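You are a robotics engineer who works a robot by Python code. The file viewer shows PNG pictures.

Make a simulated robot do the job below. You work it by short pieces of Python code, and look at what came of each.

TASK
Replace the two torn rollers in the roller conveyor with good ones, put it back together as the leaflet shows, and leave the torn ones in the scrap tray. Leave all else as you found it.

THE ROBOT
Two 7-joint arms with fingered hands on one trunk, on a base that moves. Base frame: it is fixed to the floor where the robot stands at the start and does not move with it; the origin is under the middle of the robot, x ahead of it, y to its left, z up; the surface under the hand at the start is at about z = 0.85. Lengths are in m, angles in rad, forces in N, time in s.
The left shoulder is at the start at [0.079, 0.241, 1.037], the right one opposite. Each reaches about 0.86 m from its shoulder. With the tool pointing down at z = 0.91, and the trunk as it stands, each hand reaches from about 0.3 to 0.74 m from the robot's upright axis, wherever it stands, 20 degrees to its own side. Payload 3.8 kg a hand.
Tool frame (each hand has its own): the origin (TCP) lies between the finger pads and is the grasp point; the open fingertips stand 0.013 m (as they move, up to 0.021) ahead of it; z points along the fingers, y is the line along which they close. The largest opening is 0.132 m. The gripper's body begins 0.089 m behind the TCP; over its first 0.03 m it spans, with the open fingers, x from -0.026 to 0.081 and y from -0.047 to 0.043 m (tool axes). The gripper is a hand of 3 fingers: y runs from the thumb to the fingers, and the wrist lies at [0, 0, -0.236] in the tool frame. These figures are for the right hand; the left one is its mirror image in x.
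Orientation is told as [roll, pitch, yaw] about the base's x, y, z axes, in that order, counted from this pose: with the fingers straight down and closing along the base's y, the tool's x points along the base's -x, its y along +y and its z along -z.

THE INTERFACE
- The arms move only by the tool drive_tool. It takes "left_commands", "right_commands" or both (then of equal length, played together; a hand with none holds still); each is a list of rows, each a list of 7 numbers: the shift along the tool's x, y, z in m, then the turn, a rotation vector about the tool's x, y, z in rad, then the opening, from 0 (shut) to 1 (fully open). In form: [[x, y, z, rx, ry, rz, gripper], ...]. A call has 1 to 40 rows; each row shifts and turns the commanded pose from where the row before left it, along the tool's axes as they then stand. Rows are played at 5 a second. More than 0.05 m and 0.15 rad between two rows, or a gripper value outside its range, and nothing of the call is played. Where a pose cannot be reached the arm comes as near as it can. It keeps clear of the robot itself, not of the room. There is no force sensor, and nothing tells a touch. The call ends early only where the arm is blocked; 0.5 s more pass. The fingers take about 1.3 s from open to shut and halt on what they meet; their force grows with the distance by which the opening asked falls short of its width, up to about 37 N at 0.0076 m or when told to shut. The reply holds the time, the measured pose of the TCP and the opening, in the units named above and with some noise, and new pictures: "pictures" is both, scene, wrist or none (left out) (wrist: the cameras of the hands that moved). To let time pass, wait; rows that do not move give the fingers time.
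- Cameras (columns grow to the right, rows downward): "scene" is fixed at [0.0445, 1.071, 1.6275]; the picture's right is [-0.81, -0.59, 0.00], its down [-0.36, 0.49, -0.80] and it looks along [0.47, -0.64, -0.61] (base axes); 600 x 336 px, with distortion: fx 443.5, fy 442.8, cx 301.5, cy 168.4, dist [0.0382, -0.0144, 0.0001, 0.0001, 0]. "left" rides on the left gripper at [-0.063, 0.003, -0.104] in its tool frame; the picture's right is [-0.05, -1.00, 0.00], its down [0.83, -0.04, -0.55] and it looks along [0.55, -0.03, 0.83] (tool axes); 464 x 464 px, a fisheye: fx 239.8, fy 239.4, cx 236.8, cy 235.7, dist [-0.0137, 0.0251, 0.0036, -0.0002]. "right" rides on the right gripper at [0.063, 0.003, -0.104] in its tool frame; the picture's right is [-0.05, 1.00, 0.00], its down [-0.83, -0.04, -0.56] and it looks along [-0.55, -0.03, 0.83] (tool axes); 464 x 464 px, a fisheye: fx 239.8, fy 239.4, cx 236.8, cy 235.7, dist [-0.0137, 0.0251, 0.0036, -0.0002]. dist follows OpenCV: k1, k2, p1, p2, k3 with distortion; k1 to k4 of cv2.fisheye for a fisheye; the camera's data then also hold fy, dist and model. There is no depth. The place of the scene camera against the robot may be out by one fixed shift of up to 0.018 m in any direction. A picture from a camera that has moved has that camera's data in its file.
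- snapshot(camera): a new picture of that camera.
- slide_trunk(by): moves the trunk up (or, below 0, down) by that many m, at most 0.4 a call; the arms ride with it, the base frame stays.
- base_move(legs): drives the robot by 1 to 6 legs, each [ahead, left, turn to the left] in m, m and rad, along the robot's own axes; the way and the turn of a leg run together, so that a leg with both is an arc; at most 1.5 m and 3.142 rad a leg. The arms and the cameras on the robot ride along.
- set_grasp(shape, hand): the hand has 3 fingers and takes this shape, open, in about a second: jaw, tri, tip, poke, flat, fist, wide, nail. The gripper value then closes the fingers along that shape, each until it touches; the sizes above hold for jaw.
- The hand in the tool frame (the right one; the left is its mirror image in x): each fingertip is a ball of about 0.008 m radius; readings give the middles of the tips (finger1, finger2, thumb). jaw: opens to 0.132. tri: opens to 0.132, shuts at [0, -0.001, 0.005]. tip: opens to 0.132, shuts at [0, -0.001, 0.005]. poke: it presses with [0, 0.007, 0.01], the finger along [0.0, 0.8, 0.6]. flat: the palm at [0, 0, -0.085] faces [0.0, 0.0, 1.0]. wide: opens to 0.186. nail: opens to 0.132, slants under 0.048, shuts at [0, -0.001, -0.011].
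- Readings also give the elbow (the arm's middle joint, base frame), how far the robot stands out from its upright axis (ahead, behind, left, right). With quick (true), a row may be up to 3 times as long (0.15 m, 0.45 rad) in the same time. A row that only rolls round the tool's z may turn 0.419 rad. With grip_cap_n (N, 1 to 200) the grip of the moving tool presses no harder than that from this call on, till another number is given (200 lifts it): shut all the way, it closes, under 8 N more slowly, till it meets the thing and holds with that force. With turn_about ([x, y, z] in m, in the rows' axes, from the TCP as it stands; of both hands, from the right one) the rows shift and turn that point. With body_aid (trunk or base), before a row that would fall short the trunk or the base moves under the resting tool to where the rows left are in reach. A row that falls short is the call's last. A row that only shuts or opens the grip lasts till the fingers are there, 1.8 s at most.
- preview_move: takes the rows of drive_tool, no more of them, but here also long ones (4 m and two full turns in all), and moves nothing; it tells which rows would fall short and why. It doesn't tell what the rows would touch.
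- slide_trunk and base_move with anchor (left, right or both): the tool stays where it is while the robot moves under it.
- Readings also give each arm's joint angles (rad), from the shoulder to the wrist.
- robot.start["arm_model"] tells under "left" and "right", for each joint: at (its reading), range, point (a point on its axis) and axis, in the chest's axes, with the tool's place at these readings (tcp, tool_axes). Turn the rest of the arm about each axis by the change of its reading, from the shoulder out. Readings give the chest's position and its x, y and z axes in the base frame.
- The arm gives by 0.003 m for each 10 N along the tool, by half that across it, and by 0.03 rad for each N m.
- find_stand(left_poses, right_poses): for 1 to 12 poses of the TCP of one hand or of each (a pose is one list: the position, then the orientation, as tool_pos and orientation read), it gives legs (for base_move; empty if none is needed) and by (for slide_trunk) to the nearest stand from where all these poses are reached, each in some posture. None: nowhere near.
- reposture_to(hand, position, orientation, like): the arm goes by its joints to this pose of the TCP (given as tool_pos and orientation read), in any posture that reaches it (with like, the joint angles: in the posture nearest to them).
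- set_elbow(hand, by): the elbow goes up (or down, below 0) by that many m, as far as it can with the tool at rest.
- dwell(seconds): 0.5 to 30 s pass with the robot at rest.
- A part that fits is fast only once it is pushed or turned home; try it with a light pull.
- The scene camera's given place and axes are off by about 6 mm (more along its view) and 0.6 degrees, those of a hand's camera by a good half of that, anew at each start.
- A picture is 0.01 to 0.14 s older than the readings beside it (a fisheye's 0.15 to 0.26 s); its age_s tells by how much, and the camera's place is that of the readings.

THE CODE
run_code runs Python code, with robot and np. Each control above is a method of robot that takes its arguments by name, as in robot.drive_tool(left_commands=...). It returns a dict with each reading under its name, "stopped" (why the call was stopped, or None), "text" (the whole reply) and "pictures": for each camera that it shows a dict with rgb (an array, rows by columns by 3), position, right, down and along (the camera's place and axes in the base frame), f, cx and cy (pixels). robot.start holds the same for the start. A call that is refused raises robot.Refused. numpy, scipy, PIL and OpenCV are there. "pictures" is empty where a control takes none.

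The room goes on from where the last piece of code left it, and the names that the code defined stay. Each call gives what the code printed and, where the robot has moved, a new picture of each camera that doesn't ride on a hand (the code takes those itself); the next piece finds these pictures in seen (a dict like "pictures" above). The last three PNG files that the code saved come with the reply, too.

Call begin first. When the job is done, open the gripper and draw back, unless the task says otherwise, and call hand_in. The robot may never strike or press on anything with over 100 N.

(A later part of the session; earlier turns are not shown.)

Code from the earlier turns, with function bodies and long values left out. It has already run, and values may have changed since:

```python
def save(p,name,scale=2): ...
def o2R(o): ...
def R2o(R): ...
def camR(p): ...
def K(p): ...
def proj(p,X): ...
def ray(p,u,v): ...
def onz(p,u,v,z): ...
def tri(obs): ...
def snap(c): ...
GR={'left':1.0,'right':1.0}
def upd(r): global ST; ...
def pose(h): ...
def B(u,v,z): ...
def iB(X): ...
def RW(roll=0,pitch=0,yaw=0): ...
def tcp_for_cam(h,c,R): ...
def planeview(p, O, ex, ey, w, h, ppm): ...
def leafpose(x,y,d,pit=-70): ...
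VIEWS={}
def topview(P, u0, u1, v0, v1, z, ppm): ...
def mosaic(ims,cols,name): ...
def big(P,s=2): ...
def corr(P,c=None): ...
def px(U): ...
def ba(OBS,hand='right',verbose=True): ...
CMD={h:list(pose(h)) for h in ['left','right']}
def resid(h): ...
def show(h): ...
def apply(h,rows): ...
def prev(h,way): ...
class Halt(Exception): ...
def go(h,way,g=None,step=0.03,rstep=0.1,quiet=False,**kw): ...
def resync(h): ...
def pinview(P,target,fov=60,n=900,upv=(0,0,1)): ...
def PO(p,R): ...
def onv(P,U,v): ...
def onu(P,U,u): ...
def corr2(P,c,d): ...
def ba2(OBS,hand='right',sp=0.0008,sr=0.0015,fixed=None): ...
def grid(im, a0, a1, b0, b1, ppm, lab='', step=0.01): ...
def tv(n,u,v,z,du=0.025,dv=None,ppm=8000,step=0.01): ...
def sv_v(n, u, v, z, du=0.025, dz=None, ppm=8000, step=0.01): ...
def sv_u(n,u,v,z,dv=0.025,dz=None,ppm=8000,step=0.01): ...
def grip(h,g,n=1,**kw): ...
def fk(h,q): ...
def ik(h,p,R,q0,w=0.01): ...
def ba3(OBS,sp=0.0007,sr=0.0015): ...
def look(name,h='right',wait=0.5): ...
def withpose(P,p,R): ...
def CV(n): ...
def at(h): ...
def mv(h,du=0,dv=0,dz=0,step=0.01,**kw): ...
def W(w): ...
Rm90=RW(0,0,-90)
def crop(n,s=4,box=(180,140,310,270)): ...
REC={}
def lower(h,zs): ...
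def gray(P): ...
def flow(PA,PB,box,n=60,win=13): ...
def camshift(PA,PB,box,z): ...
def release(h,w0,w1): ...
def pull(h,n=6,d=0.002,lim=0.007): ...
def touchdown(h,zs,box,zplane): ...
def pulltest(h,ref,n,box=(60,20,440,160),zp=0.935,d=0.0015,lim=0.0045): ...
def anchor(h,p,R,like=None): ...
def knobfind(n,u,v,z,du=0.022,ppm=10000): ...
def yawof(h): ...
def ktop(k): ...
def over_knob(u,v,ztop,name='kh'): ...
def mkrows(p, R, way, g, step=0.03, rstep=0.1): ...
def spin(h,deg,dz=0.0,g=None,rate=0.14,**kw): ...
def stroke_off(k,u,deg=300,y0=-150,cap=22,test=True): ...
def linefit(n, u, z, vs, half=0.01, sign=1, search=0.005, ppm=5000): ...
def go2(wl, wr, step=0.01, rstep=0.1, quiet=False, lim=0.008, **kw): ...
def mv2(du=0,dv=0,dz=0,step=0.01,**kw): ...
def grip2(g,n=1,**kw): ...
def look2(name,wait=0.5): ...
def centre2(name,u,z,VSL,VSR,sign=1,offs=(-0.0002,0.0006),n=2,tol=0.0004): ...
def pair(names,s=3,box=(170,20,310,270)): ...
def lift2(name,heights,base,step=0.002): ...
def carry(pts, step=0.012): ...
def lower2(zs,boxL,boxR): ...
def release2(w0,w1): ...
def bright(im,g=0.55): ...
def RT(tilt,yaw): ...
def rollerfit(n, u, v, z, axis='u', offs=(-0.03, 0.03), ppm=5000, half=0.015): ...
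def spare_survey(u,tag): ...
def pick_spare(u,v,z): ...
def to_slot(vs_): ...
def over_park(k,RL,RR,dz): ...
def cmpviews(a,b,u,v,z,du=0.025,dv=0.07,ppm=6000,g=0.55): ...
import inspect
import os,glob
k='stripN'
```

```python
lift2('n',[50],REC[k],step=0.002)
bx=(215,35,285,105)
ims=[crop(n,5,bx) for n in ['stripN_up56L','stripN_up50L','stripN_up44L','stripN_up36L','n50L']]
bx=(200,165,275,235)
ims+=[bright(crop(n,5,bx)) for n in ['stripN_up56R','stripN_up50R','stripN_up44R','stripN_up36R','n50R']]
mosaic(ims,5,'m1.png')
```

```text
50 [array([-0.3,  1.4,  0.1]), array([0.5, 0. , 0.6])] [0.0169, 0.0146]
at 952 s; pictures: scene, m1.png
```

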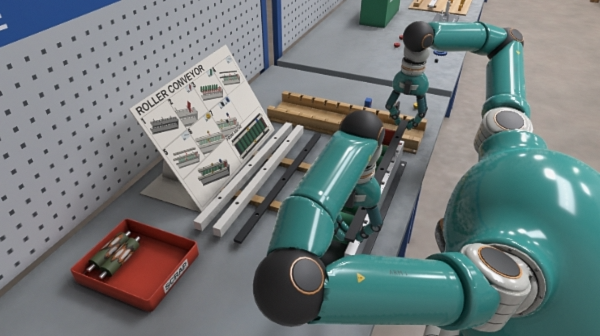

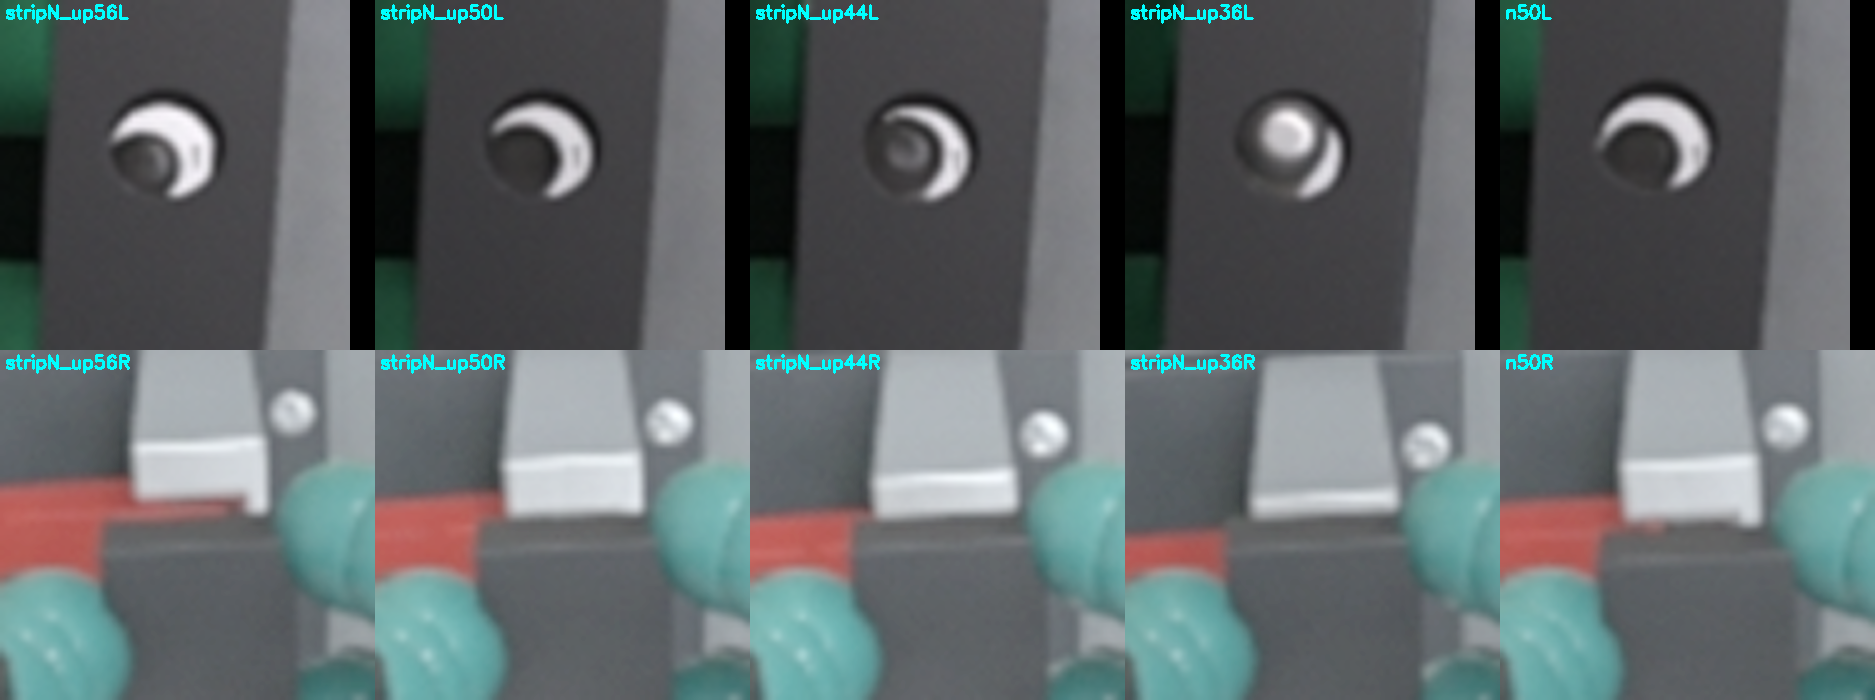

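```python
lift2('n',[44,40,36],REC[k],step=0.002)
bx=(215,35,285,105)
ims=[crop(n,5,bx) for n in ['stripN_up44L','n44L','n40L','n36L','stripN_up36L']]
bx=(200,165,275,235)
ims+=[bright(crop(n,5,bx)) for n in ['stripN_up44R','n44R','n40R','n36R','stripN_up36R']]
mosaic(ims,5,'m1.png')
```

```text
44 [array([-0.5, -0.8,  0.2]), array([-1.5,  0.8,  1.4])] [0.0169, 0.0142]
40 [array([-0.4,  1.2,  1.6]), array([ 0.3, -0.5, -0.1])] [0.0169, 0.0141]
36 [array([0.3, 0.1, 0.9]), array([0.8, 0.7, 0. ])] [0.0169, 0.0141]
at 956 s; pictures: scene, m1.png
```

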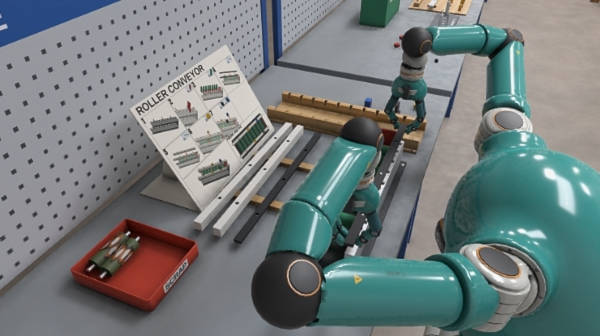

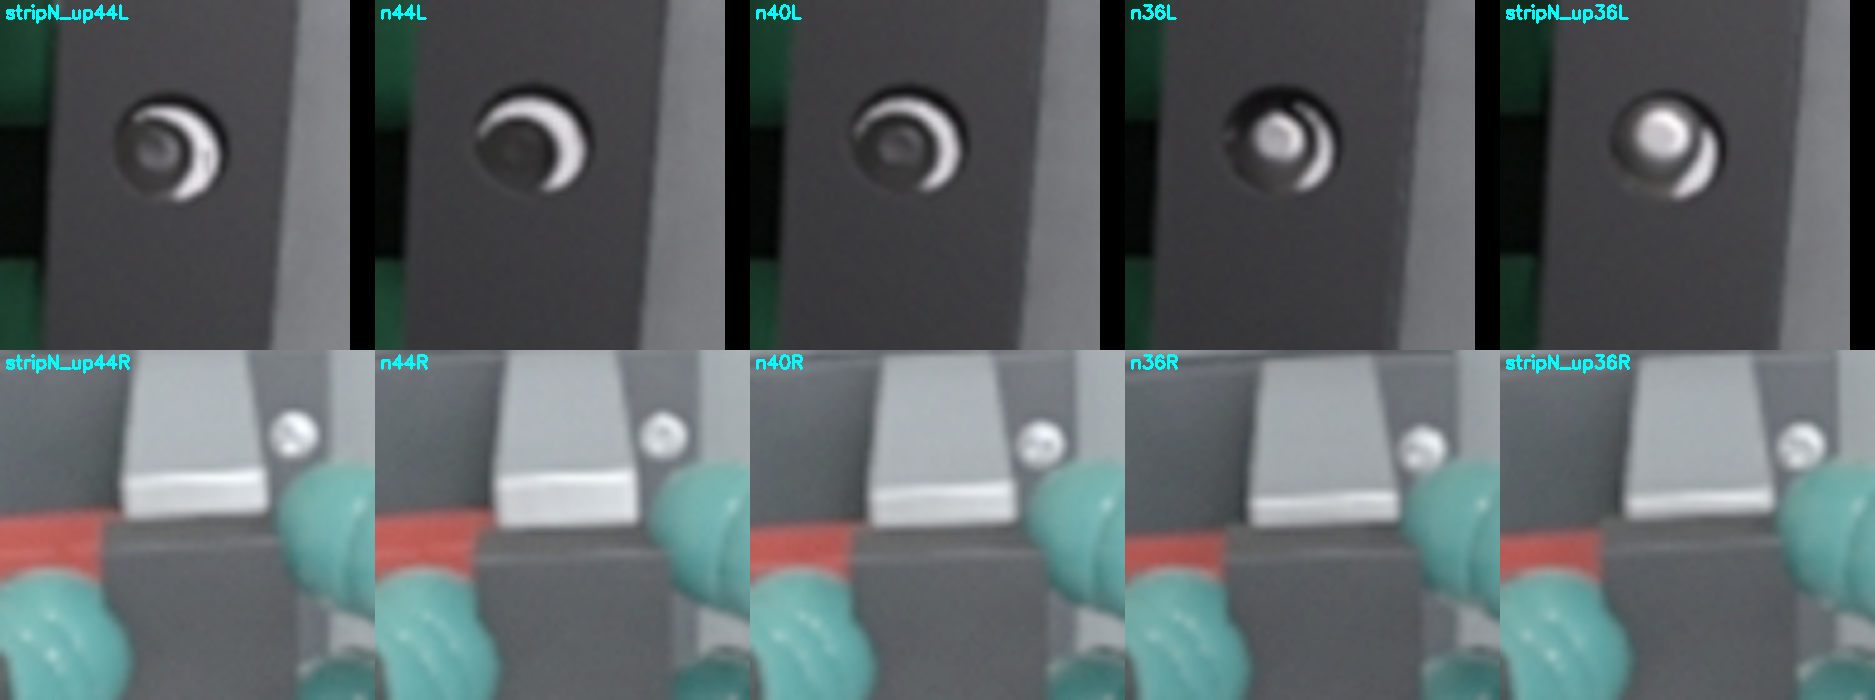

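```python
lift2('n',[30,20,12,5,0],REC[k],step=0.003)
mosaic(pair(['stripN_closed','n0','n20'],2,(160,20,320,290)),6,'m1.png')
```

```text
30 [array([-0.5, -0.9,  0.5]), array([ 1.8, -1. ,  1.4])] [0.0169, 0.0141]
20 [array([-0.5, -0.6,  0.1]), array([ 0.1, -0.2,  0.3])] [0.0169, 0.0141]
12 [array([0.1, 0.4, 0.3]), array([ 0.5, -0.1, -0.1])] [0.0169, 0.0141]
5 [array([ 0.5, -0.5,  0.6]), array([-1.4,  0.3, -0.3])] [0.0156, 0.0141]
0 [array([-0.1,  0.3, -0.7]), array([-1.2, -0.1, -0.3])] [0.0156, 0.0141]
at 963 s; pictures: scene, m1.png
```

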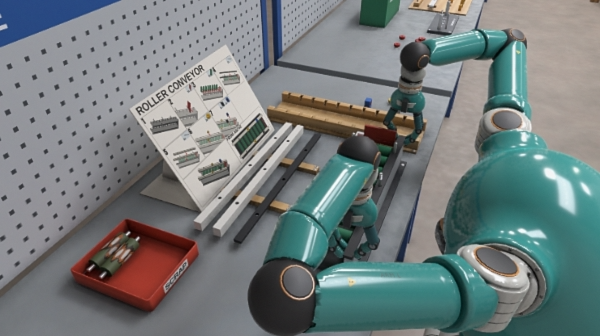

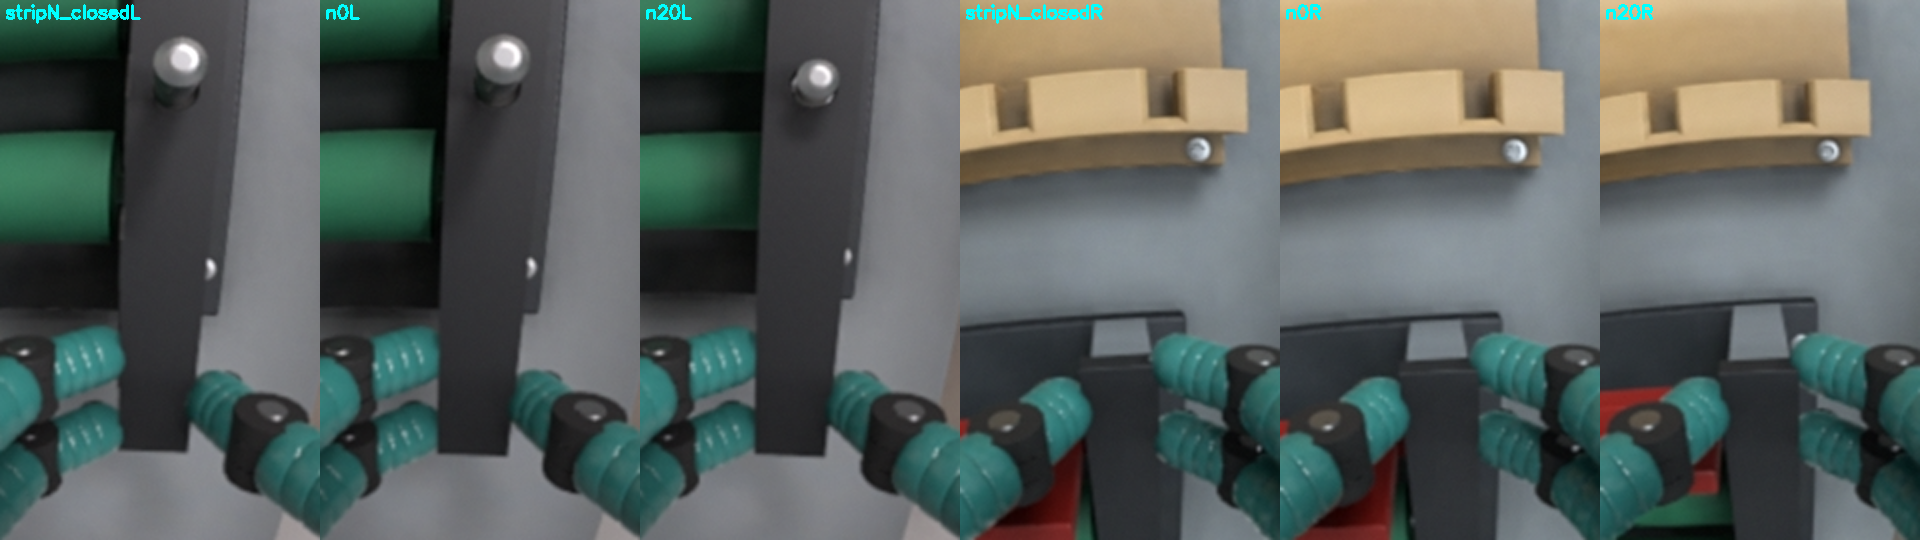

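```python
mv2(dz=-0.0007,step=0.001,quiet=True)
release2(0.016,0.029)
look2('o',0.6)
mv2(dz=0.07,step=0.01)
look2('o2',0.5)
mosaic(pair(['stripN_open','o','o2'],2,(160,20,320,290)),6,'m1.png')
```

```text
left uvz [0.4308 0.4309 1.0046] res mm [1.5 0.9 0. ] mrad [-2. -1. -1.] w 0.0279 q [ 2.32  1.27 -1.07  2.28 -0.96  1.72 -1.52] t 967.6
right uvz [ 0.4307 -0.0309  1.0049] res mm [0.2 0.1 0.3] mrad [1. 2. 3.] w 0.0294 q [ 2.12  1.95 -1.03  2.27  2.16 -1.82 -2.22] t 967.6
at 968 s; pictures: scene, m1.png
```

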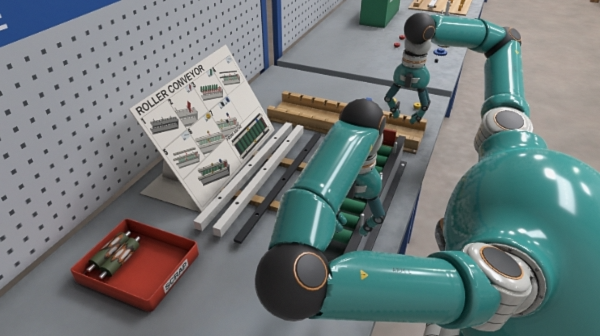

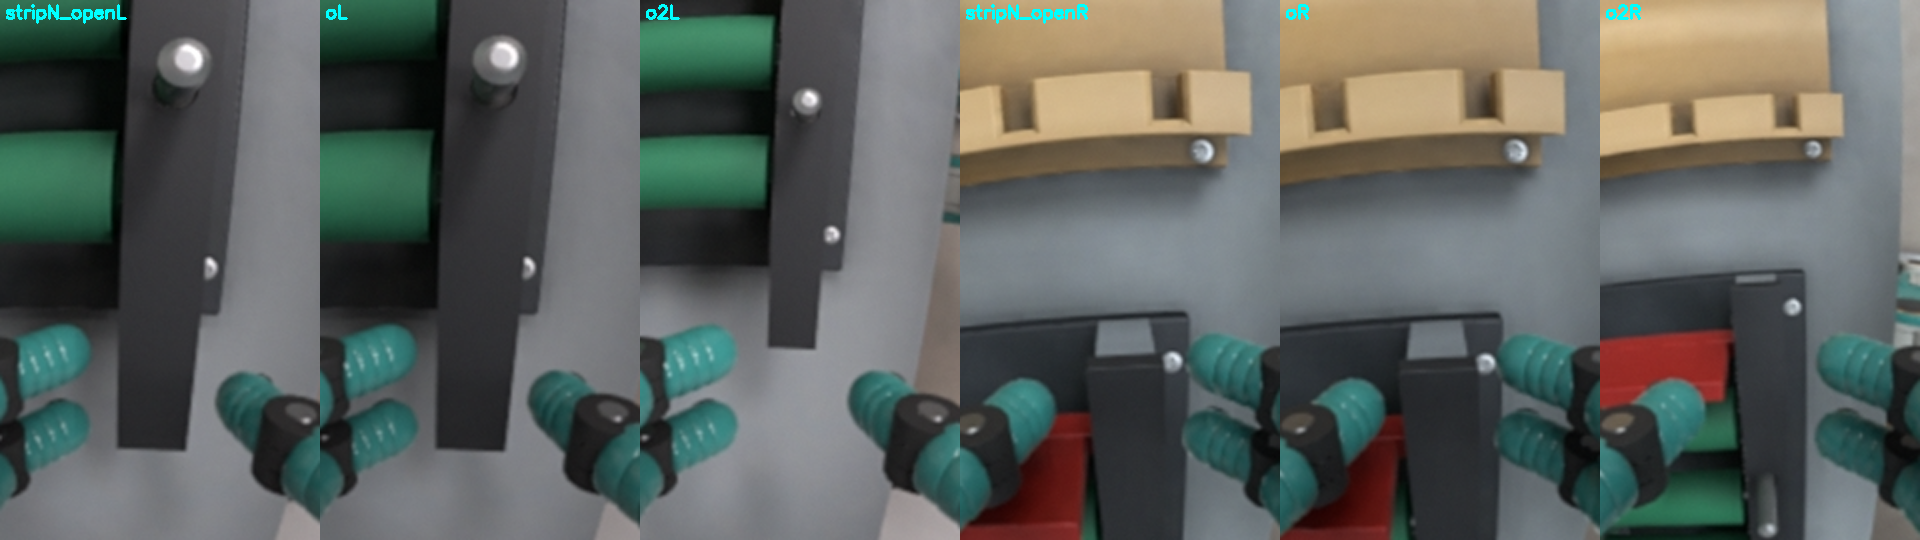

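```python
mv('right',dz=0.02,step=0.01,quiet=True)
mv('right',du=0.1,step=0.02,quiet=True)
spin('right',-180)
k='stripF'
go2([(B(0.62,0.43,1.0),Rm90),(B(0.68,0.43,0.95),Rm90)],[(B(0.62,-0.029,1.0),Rm90),(B(0.68,-0.029,0.95),Rm90)],step=0.015)
anchor('left',B(*REC[k]['parkL'])+[0,0,0.04],Rm90)
anchor('right',B(*REC[k]['parkR'])+[0,0,0.04],Rm90)
look2('c',1.0)
mosaic(pair(['stripF_left','c'],3,(160,20,320,290)),4,'m1.png')
```

```text
right uvz [ 0.5303 -0.0309  1.0232] res mm [-0.2  0.1 -1.4] mrad [ 0.  3. -7.] w 0.0294 q [ 2.35  1.7  -1.35  1.92  2.02 -1.84  0.81] t 975.4
left uvz [0.6804 0.4306 0.9488] res mm [ 0.4  0.6 -1.2] mrad [-2.  1. -1.] w 0.0282 q [ 2.16  0.96 -1.26  1.4  -1.38  1.74 -2.2 ] t 979.7
right uvz [ 0.6792 -0.0293  0.9511] res mm [-0.8 -0.4  1.1] mrad [-1.  5. -1.] w 0.0294 q [ 2.15  1.34 -1.39  1.4   1.81 -1.7   0.55] t 979.7
left uvz [0.6814 0.4308 0.9131] res mm [-0.8  0.8 -0.9] mrad [ 0. -1.  1.] w 0.0282 q [ 2.1   0.96 -1.28  1.42 -1.42  1.68 -2.19] t 980.5
right uvz [ 0.6844 -0.0285  0.9139] res mm [0.5 0.5 0.3] mrad [-0. -1. -3.] w 0.0294 q [ 2.09  1.34 -1.39  1.42  1.78 -1.64  0.56] t 981.6
at 983 s; pictures: scene, m1.png
```

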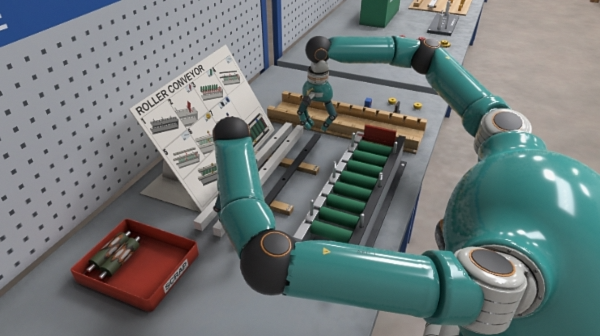

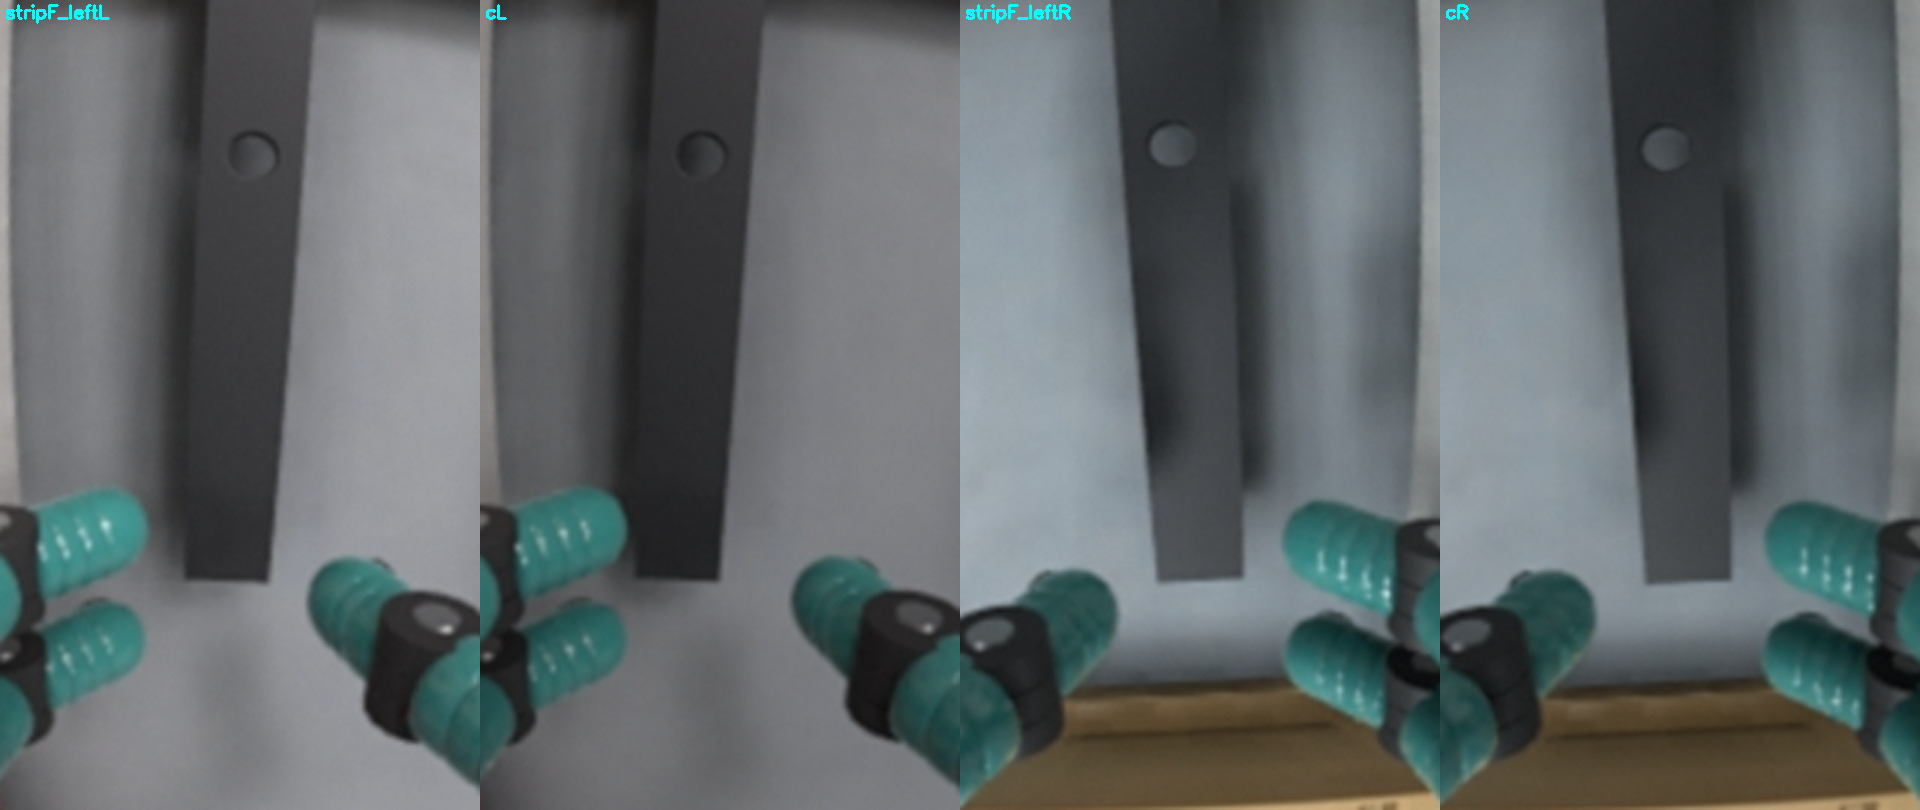

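```python
ims=[bright(tv(n+'*',0.70,v,0.873,0.06,0.07,ppm=3400)) for n,v in (('stripF_leftL',0.39),('cL',0.39),('stripF_leftR',0.01),('cR',0.01))]
mosaic(ims,4,'m1.png')
mosaic([bright(crop(n,2,(100,20,380,300))) for n in ('stripF_downL','stripF_relL','stripN_downL','stripF_downR','stripF_relR','stripN_downR')],3,'m2.png')
```

```text
at 983 s; pictures: m1.png, m2.png
```

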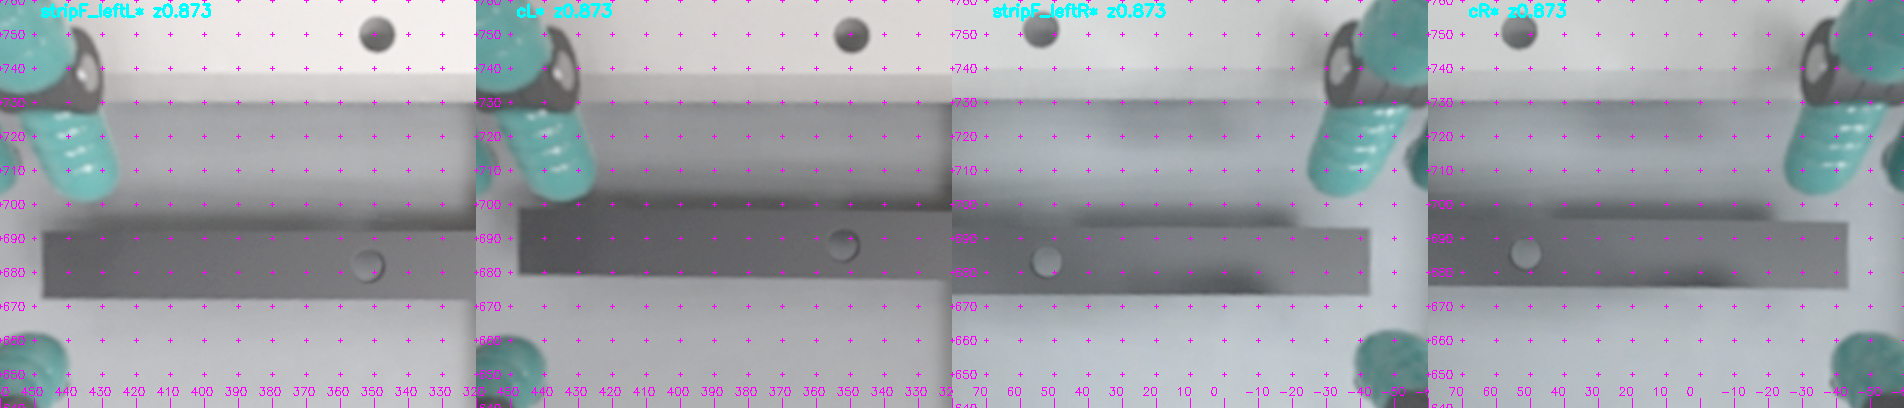

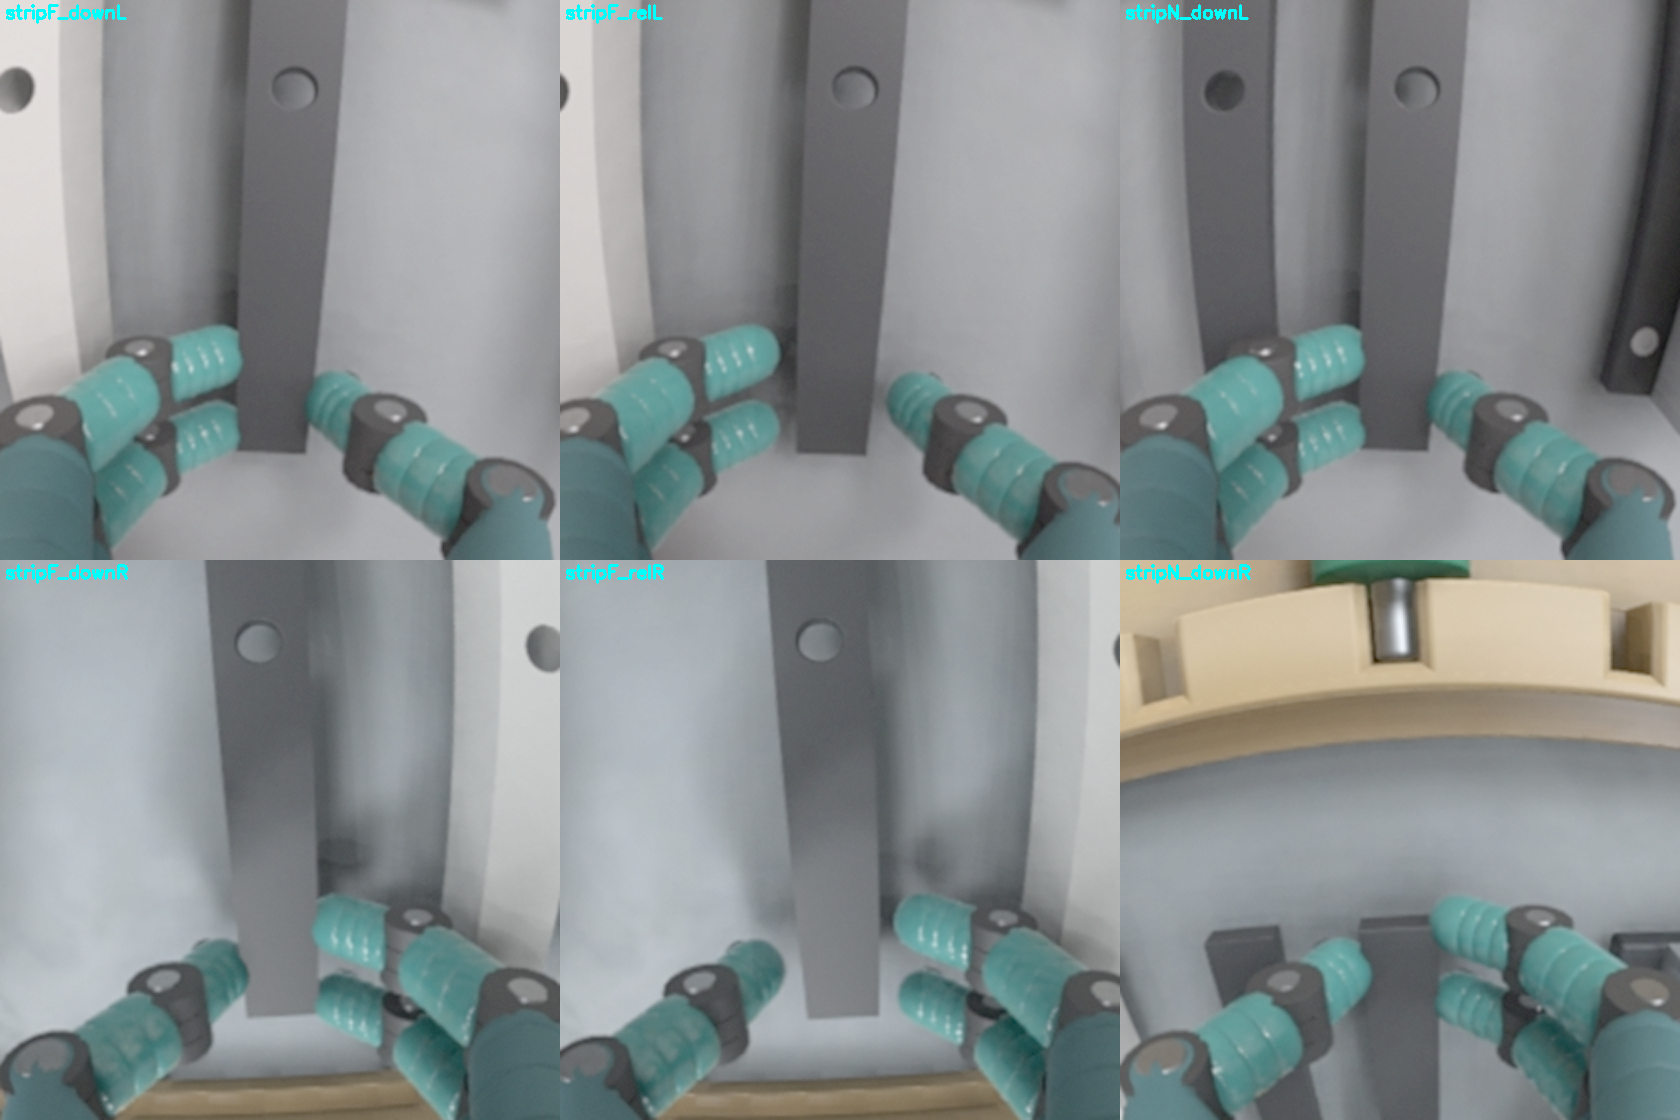

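```python
go2([(B(0.649,0.43,0.914),None)],[(B(0.647,-0.029,0.914),None)],step=0.01,quiet=True)
grip2(W(0.11),n=3)
go2([(B(0.649,0.43,0.895),None)],[(B(0.647,-0.029,0.895),None)],step=0.006,quiet=True)
look2('c',0.6)
mosaic([bright(crop(n,2,(0,20,464,400))) for n in ('cL','cR')],2,'m1.png')
```

```text
left w 0.1083 tips [[-11.9, 63.2, 4.9], [12.0, 63.2, 4.6], [-0.5, -64.3, 4.4]]
right w 0.1098 tips [[12.2, 63.3, 4.5], [-12.4, 62.6, 6.3], [-0.2, -63.5, 5.0]]
at 987 s; pictures: scene, m1.png
```

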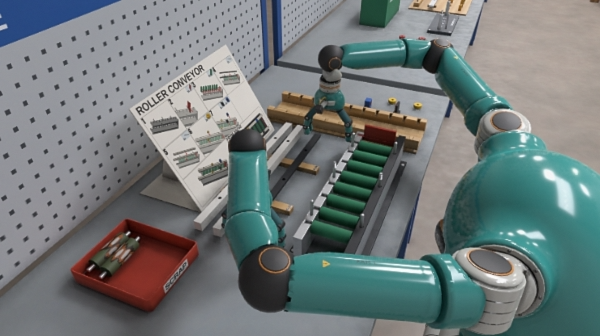

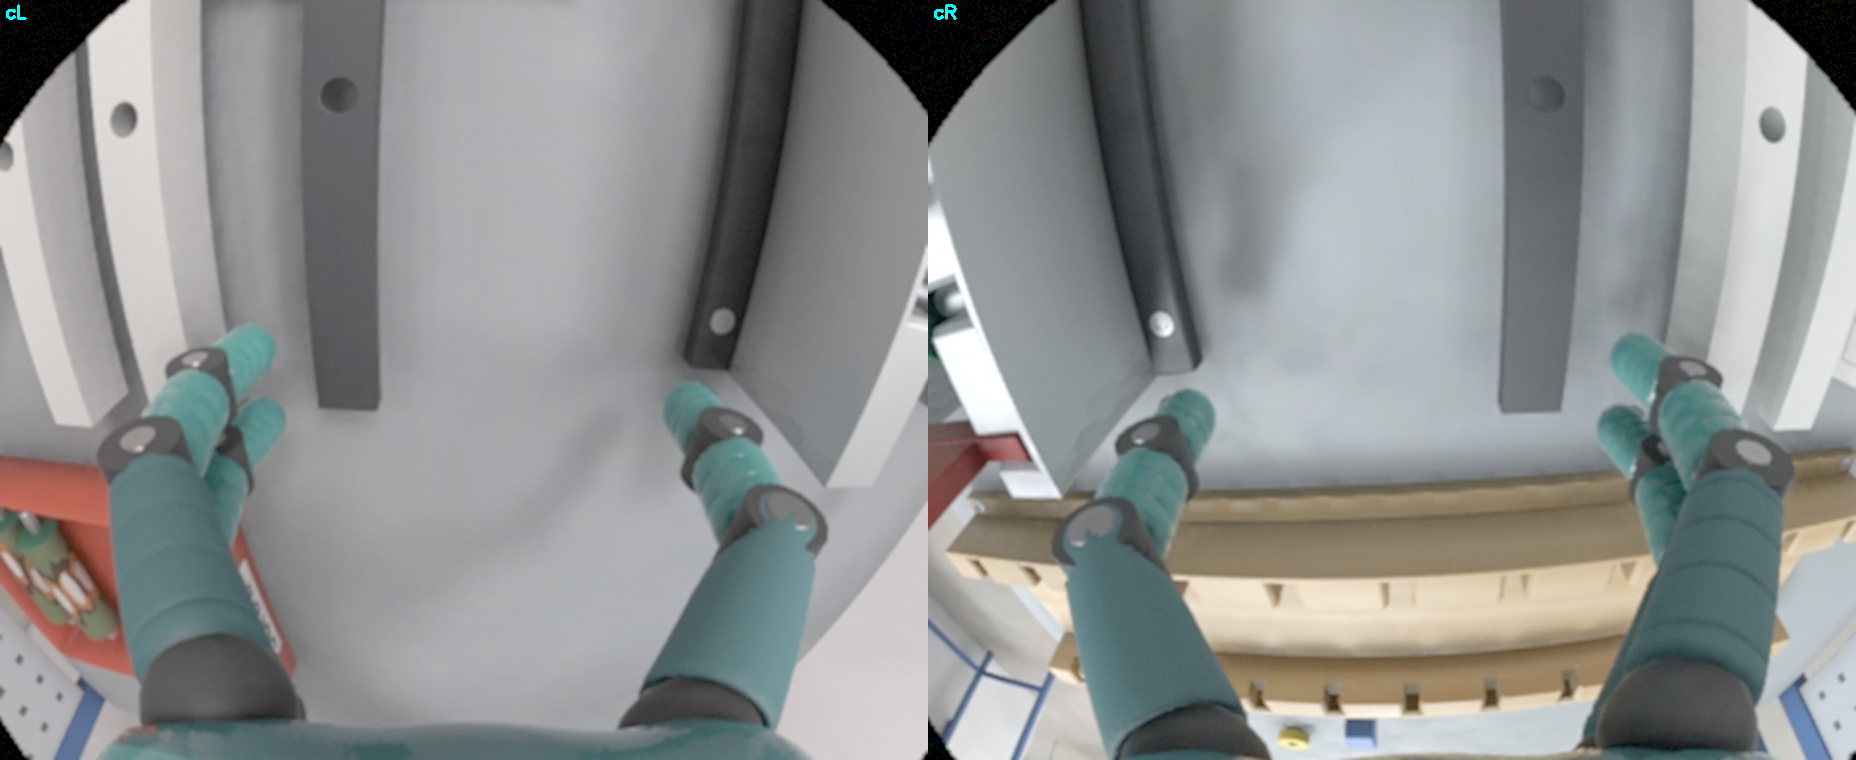

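```python
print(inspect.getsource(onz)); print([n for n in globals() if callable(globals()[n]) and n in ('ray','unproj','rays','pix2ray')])
def ontoolx(P,c,r,x):
    X=onz(P,c,r,0.8); X=np.array(X)
    d=X-P['position']; o=P['R'].T@(P['position']-P['tcp']); dd=P['R'].T@d
    t=(x-o[0])/dd[0]; return o+t*dd
P=VIEWS['cL']
for nm,c,r,x in (('tip',250/2,20+348/2,-0.012),('j1',196/2,20+360/2,-0.022),('j2',137/2,20+440/2,-0.023)): print(nm,np.round(ontoolx(P,c,r,x)*1000,1))
P=VIEWS['stripF_relL']
for nm,c,r,x in (('tip',100+(752-560)/2,20+350/2,-0.012),('j1',100+(672-560)/2,20+350/2,-0.022),('j2',100+(570-560)/2,20+415/2,-0.023)): print(nm,np.round(ontoolx(P,c,r,x)*1000,1))
```

```text
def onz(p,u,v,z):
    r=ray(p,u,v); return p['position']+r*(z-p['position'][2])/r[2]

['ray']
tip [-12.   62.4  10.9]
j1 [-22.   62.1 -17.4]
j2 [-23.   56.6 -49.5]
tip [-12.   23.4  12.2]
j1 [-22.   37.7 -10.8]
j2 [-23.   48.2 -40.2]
at 987 s; pictures: none, as the robot has not moved
```

```python
go2([(B(0.649,0.43,0.8738),None)],[(B(0.647,-0.029,0.8734),None)],step=0.005,quiet=True)
def narrow(uL,uR,w1,n=16):
    w0=0.11; rl=[];rr=[]
    for h,u,rows in (('left',uL,rl),('right',uR,rr)):
        d=CMD[h][1].T@B(u-at(h)[0],0,0)/n
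        for i in range(1,n+1): rows.append([*map(float,d),0,0,0,W(w0+(w1-w0)*i/n)])
    r=upd(robot.drive_tool(left_commands=rl,right_commands=rr,pictures='none'))
    apply('left',rl); apply('right',rr); GR['left']=GR['right']=W(w1); print(r['stopped'])
narrow(0.667,0.668,0.028,20)
look2('c',0.6); show('left'); show('right')
mosaic(pair(['stripF_rel','c'],3,(160,20,320,290)),4,'m1.png')
```

```text
None
left uvz [0.6663 0.4312 0.8751] res mm [-0.7  1.2  1.3] mrad [-2. -1. -1.] w 0.0268 q [ 2.04  0.99 -1.27  1.54 -1.46  1.63 -2.13] t 994.0
right uvz [ 0.6695 -0.0292  0.8739] res mm [ 1.5 -0.2  0.5] mrad [-1.  2. -4.] w 0.0275 q [ 2.    1.38 -1.37  1.53  1.75 -1.56  0.61] t 994.0
at 994 s; pictures: scene, m1.png
```

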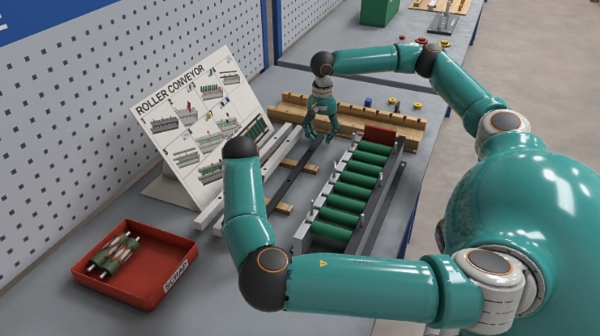

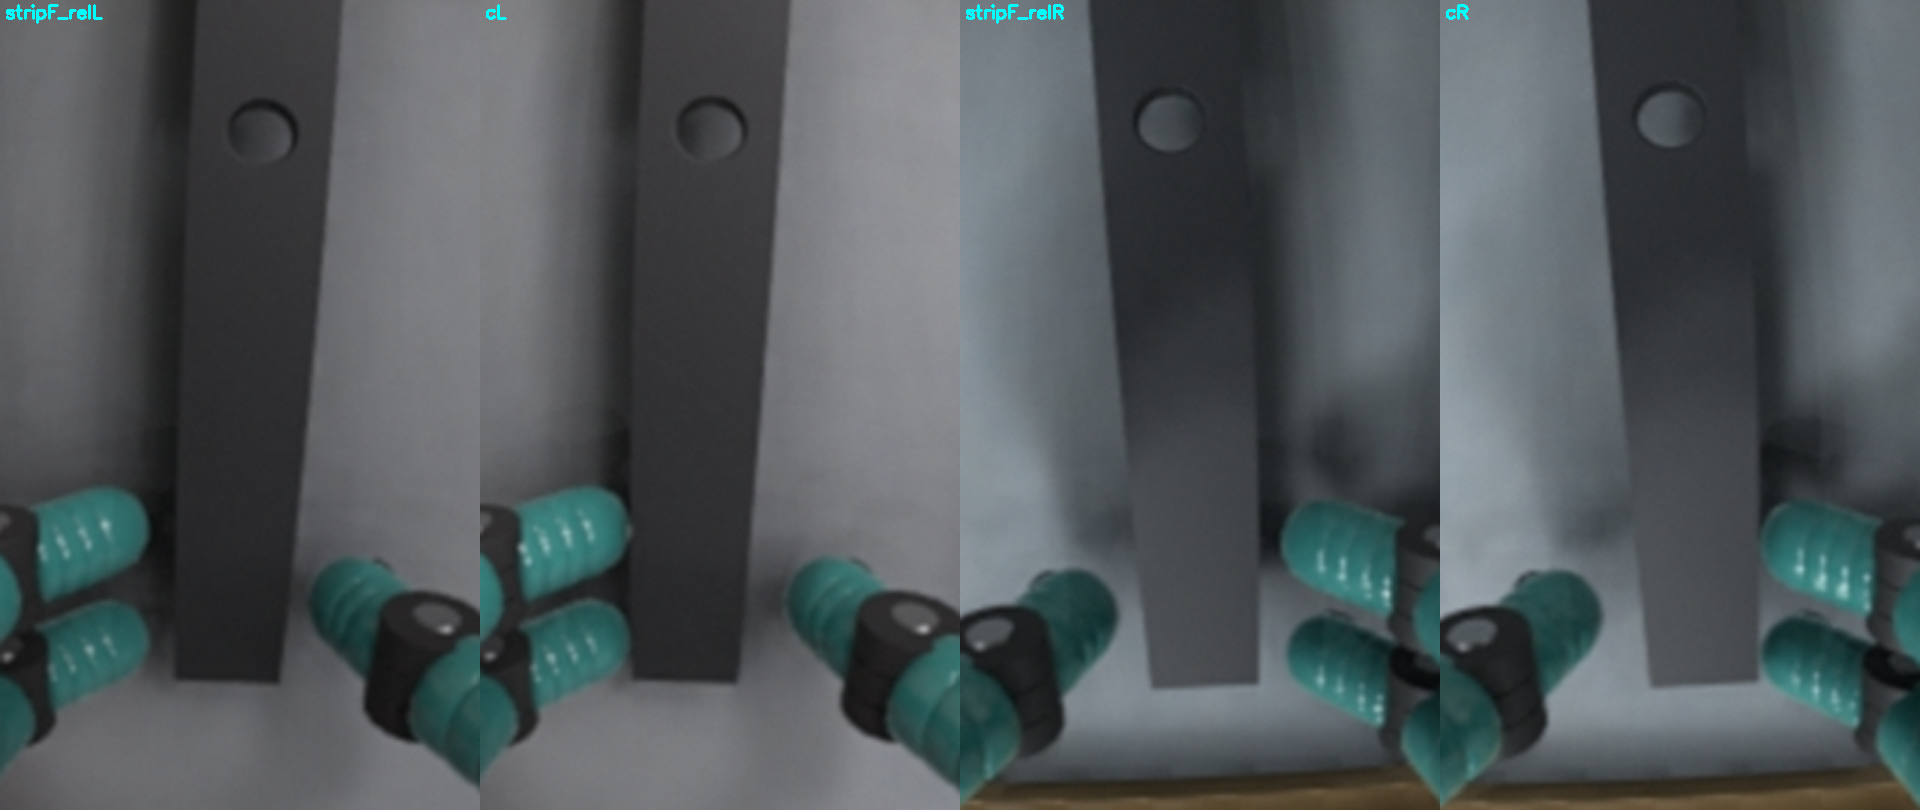

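```python
go2([(B(0.6705,0.43,0.8738),None)],[(B(0.6715,-0.029,0.8734),None)],step=0.005,quiet=True)
grip2(0,grip_cap_n=10)
look2('g',0.6)
mv2(dz=0.012,step=0.004)
look2('g2',0.6)
mosaic(pair(['stripF_closed','g','g2'],2,(160,20,320,290)),6,'m1.png')
```

```text
left w 0.0161 tips [[-11.2, 16.1, 5.6], [11.8, 15.6, 5.7], [0.2, -16.3, 3.6]]
right w 0.015 tips [[11.9, 15.5, 6.4], [-12.2, 15.7, 4.1], [0.1, -17.0, 3.8]]
left uvz [0.6702 0.4296 0.8865] res mm [-0.3 -0.4  0.7] mrad [-2. -1. -1.] w 0.016 q [ 2.04  0.98 -1.25  1.51 -1.46  1.66 -2.14] t 997.8
right uvz [ 0.6722 -0.029   0.8858] res mm [0.7 0.  0.4] mrad [-1.  2. -4.] w 0.015 q [ 2.02  1.37 -1.38  1.51  1.76 -1.58  0.6 ] t 997.8
at 998 s; pictures: scene, m1.png
```

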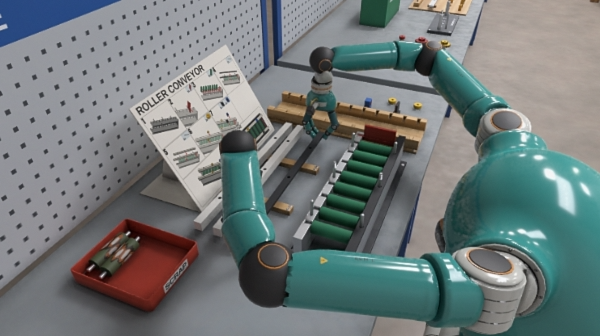

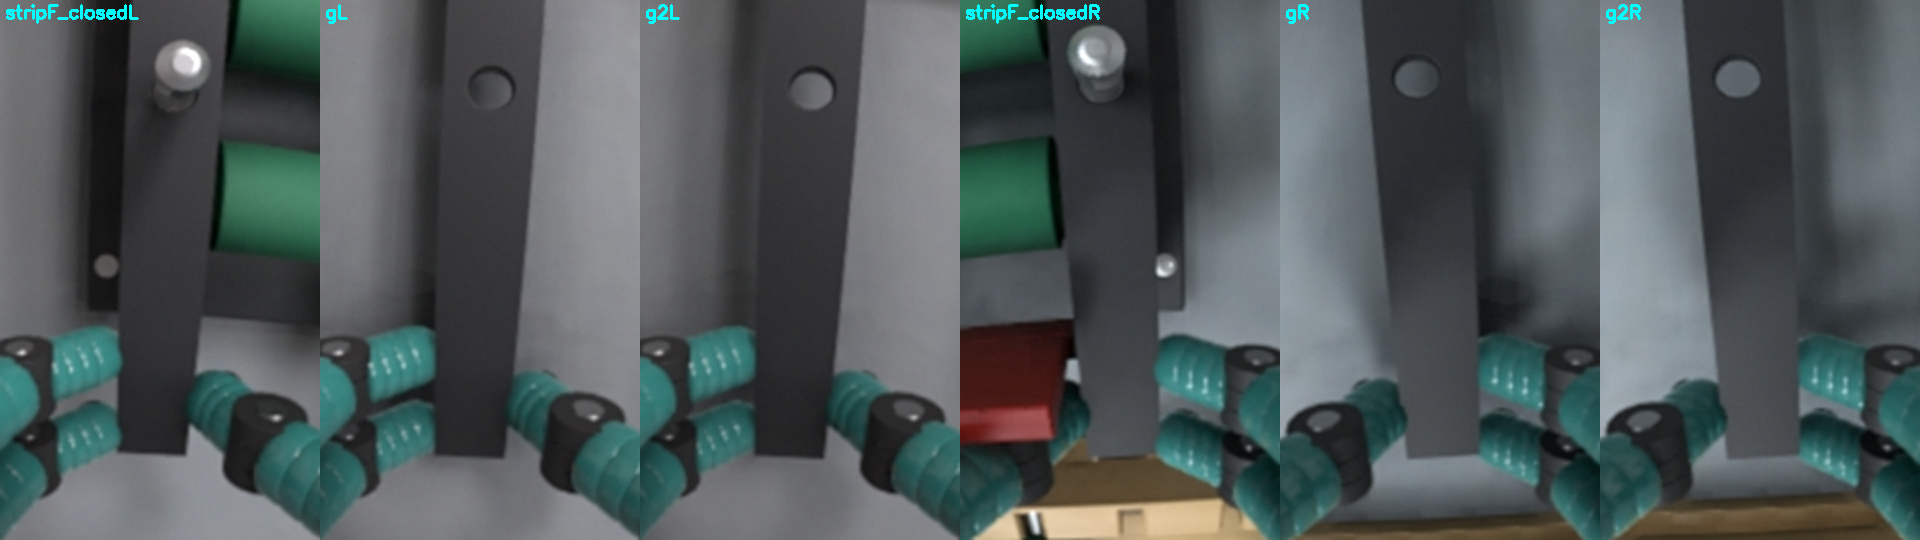

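```python
carry([(0.671,0.96),(0.63,1.005),(0.546,1.005)],step=0.012)
k='stripF'
lift2('n',[56,51],REC[k],step=0.003)
def holes(k,refs,news,bl=(215,35,285,105),br=(195,25,265,95),s=5):
    ims=[bright(crop(n+'L',s,bl),0.7) for n in [k+'_up%d'%r for r in refs]+news]+[bright(crop(n+'R',s,br),0.7) for n in [k+'_up%d'%r for r in refs]+news]
    mosaic(ims,len(refs)+len(news),'m1.png')
holes(k,[44,50,56],['n56','n51'])
```

```text
left uvz [0.5482 0.43   1.0058] res mm [2.7 0.  0.6] mrad [-0. -1. -1.] w 0.0161 q [ 2.29  1.17 -1.21  1.9  -1.15  1.77 -1.84] t 1003.8
right uvz [ 0.5469 -0.0307  1.0051] res mm [ 0.4 -1.7  0.3] mrad [-3.  0. -4.] w 0.0155 q [ 2.2   1.66 -1.24  1.9   1.96 -1.82  0.8 ] t 1003.8
56 [array([ 1.5, -1.2,  1.5]), array([ 0.8, -0.7,  2.3])] [0.0161, 0.0155]
51 [array([-0.7, -1.3,  0.4]), array([-0.1, -2. ,  0.5])] [0.0161, 0.0155]
at 1007 s; pictures: scene, m1.png
```

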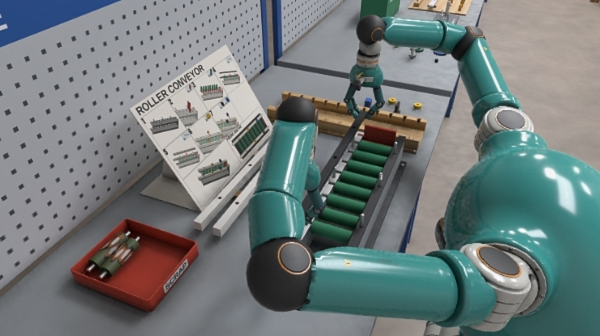

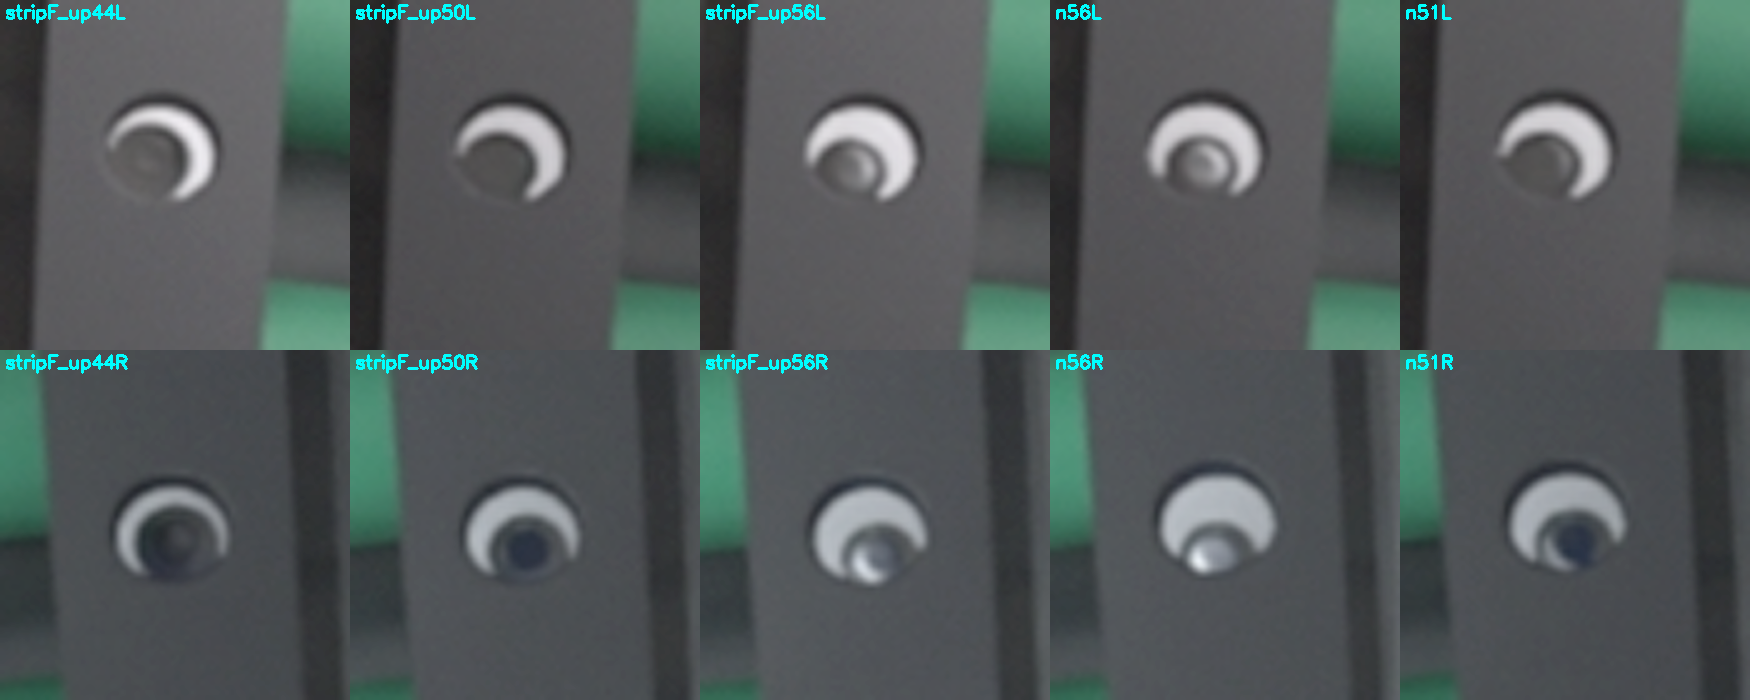

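```python
lift2('n',[46,42,36],REC[k],step=0.002)
holes(k,[44,36],['n46','n42','n36'])
```

```text
46 [array([-0.8, -0.9,  0.7]), array([ 0.7, -0.7,  0.4])] [0.0161, 0.0155]
42 [array([-0. ,  0.8, -0.5]), array([ 0.7, -0.4,  0.5])] [0.0161, 0.0155]
36 [array([-0.2,  0.2, -0.5]), array([ 1.3, -0.3, -0.6])] [0.0161, 0.0155]
at 1011 s; pictures: scene, m1.png
```

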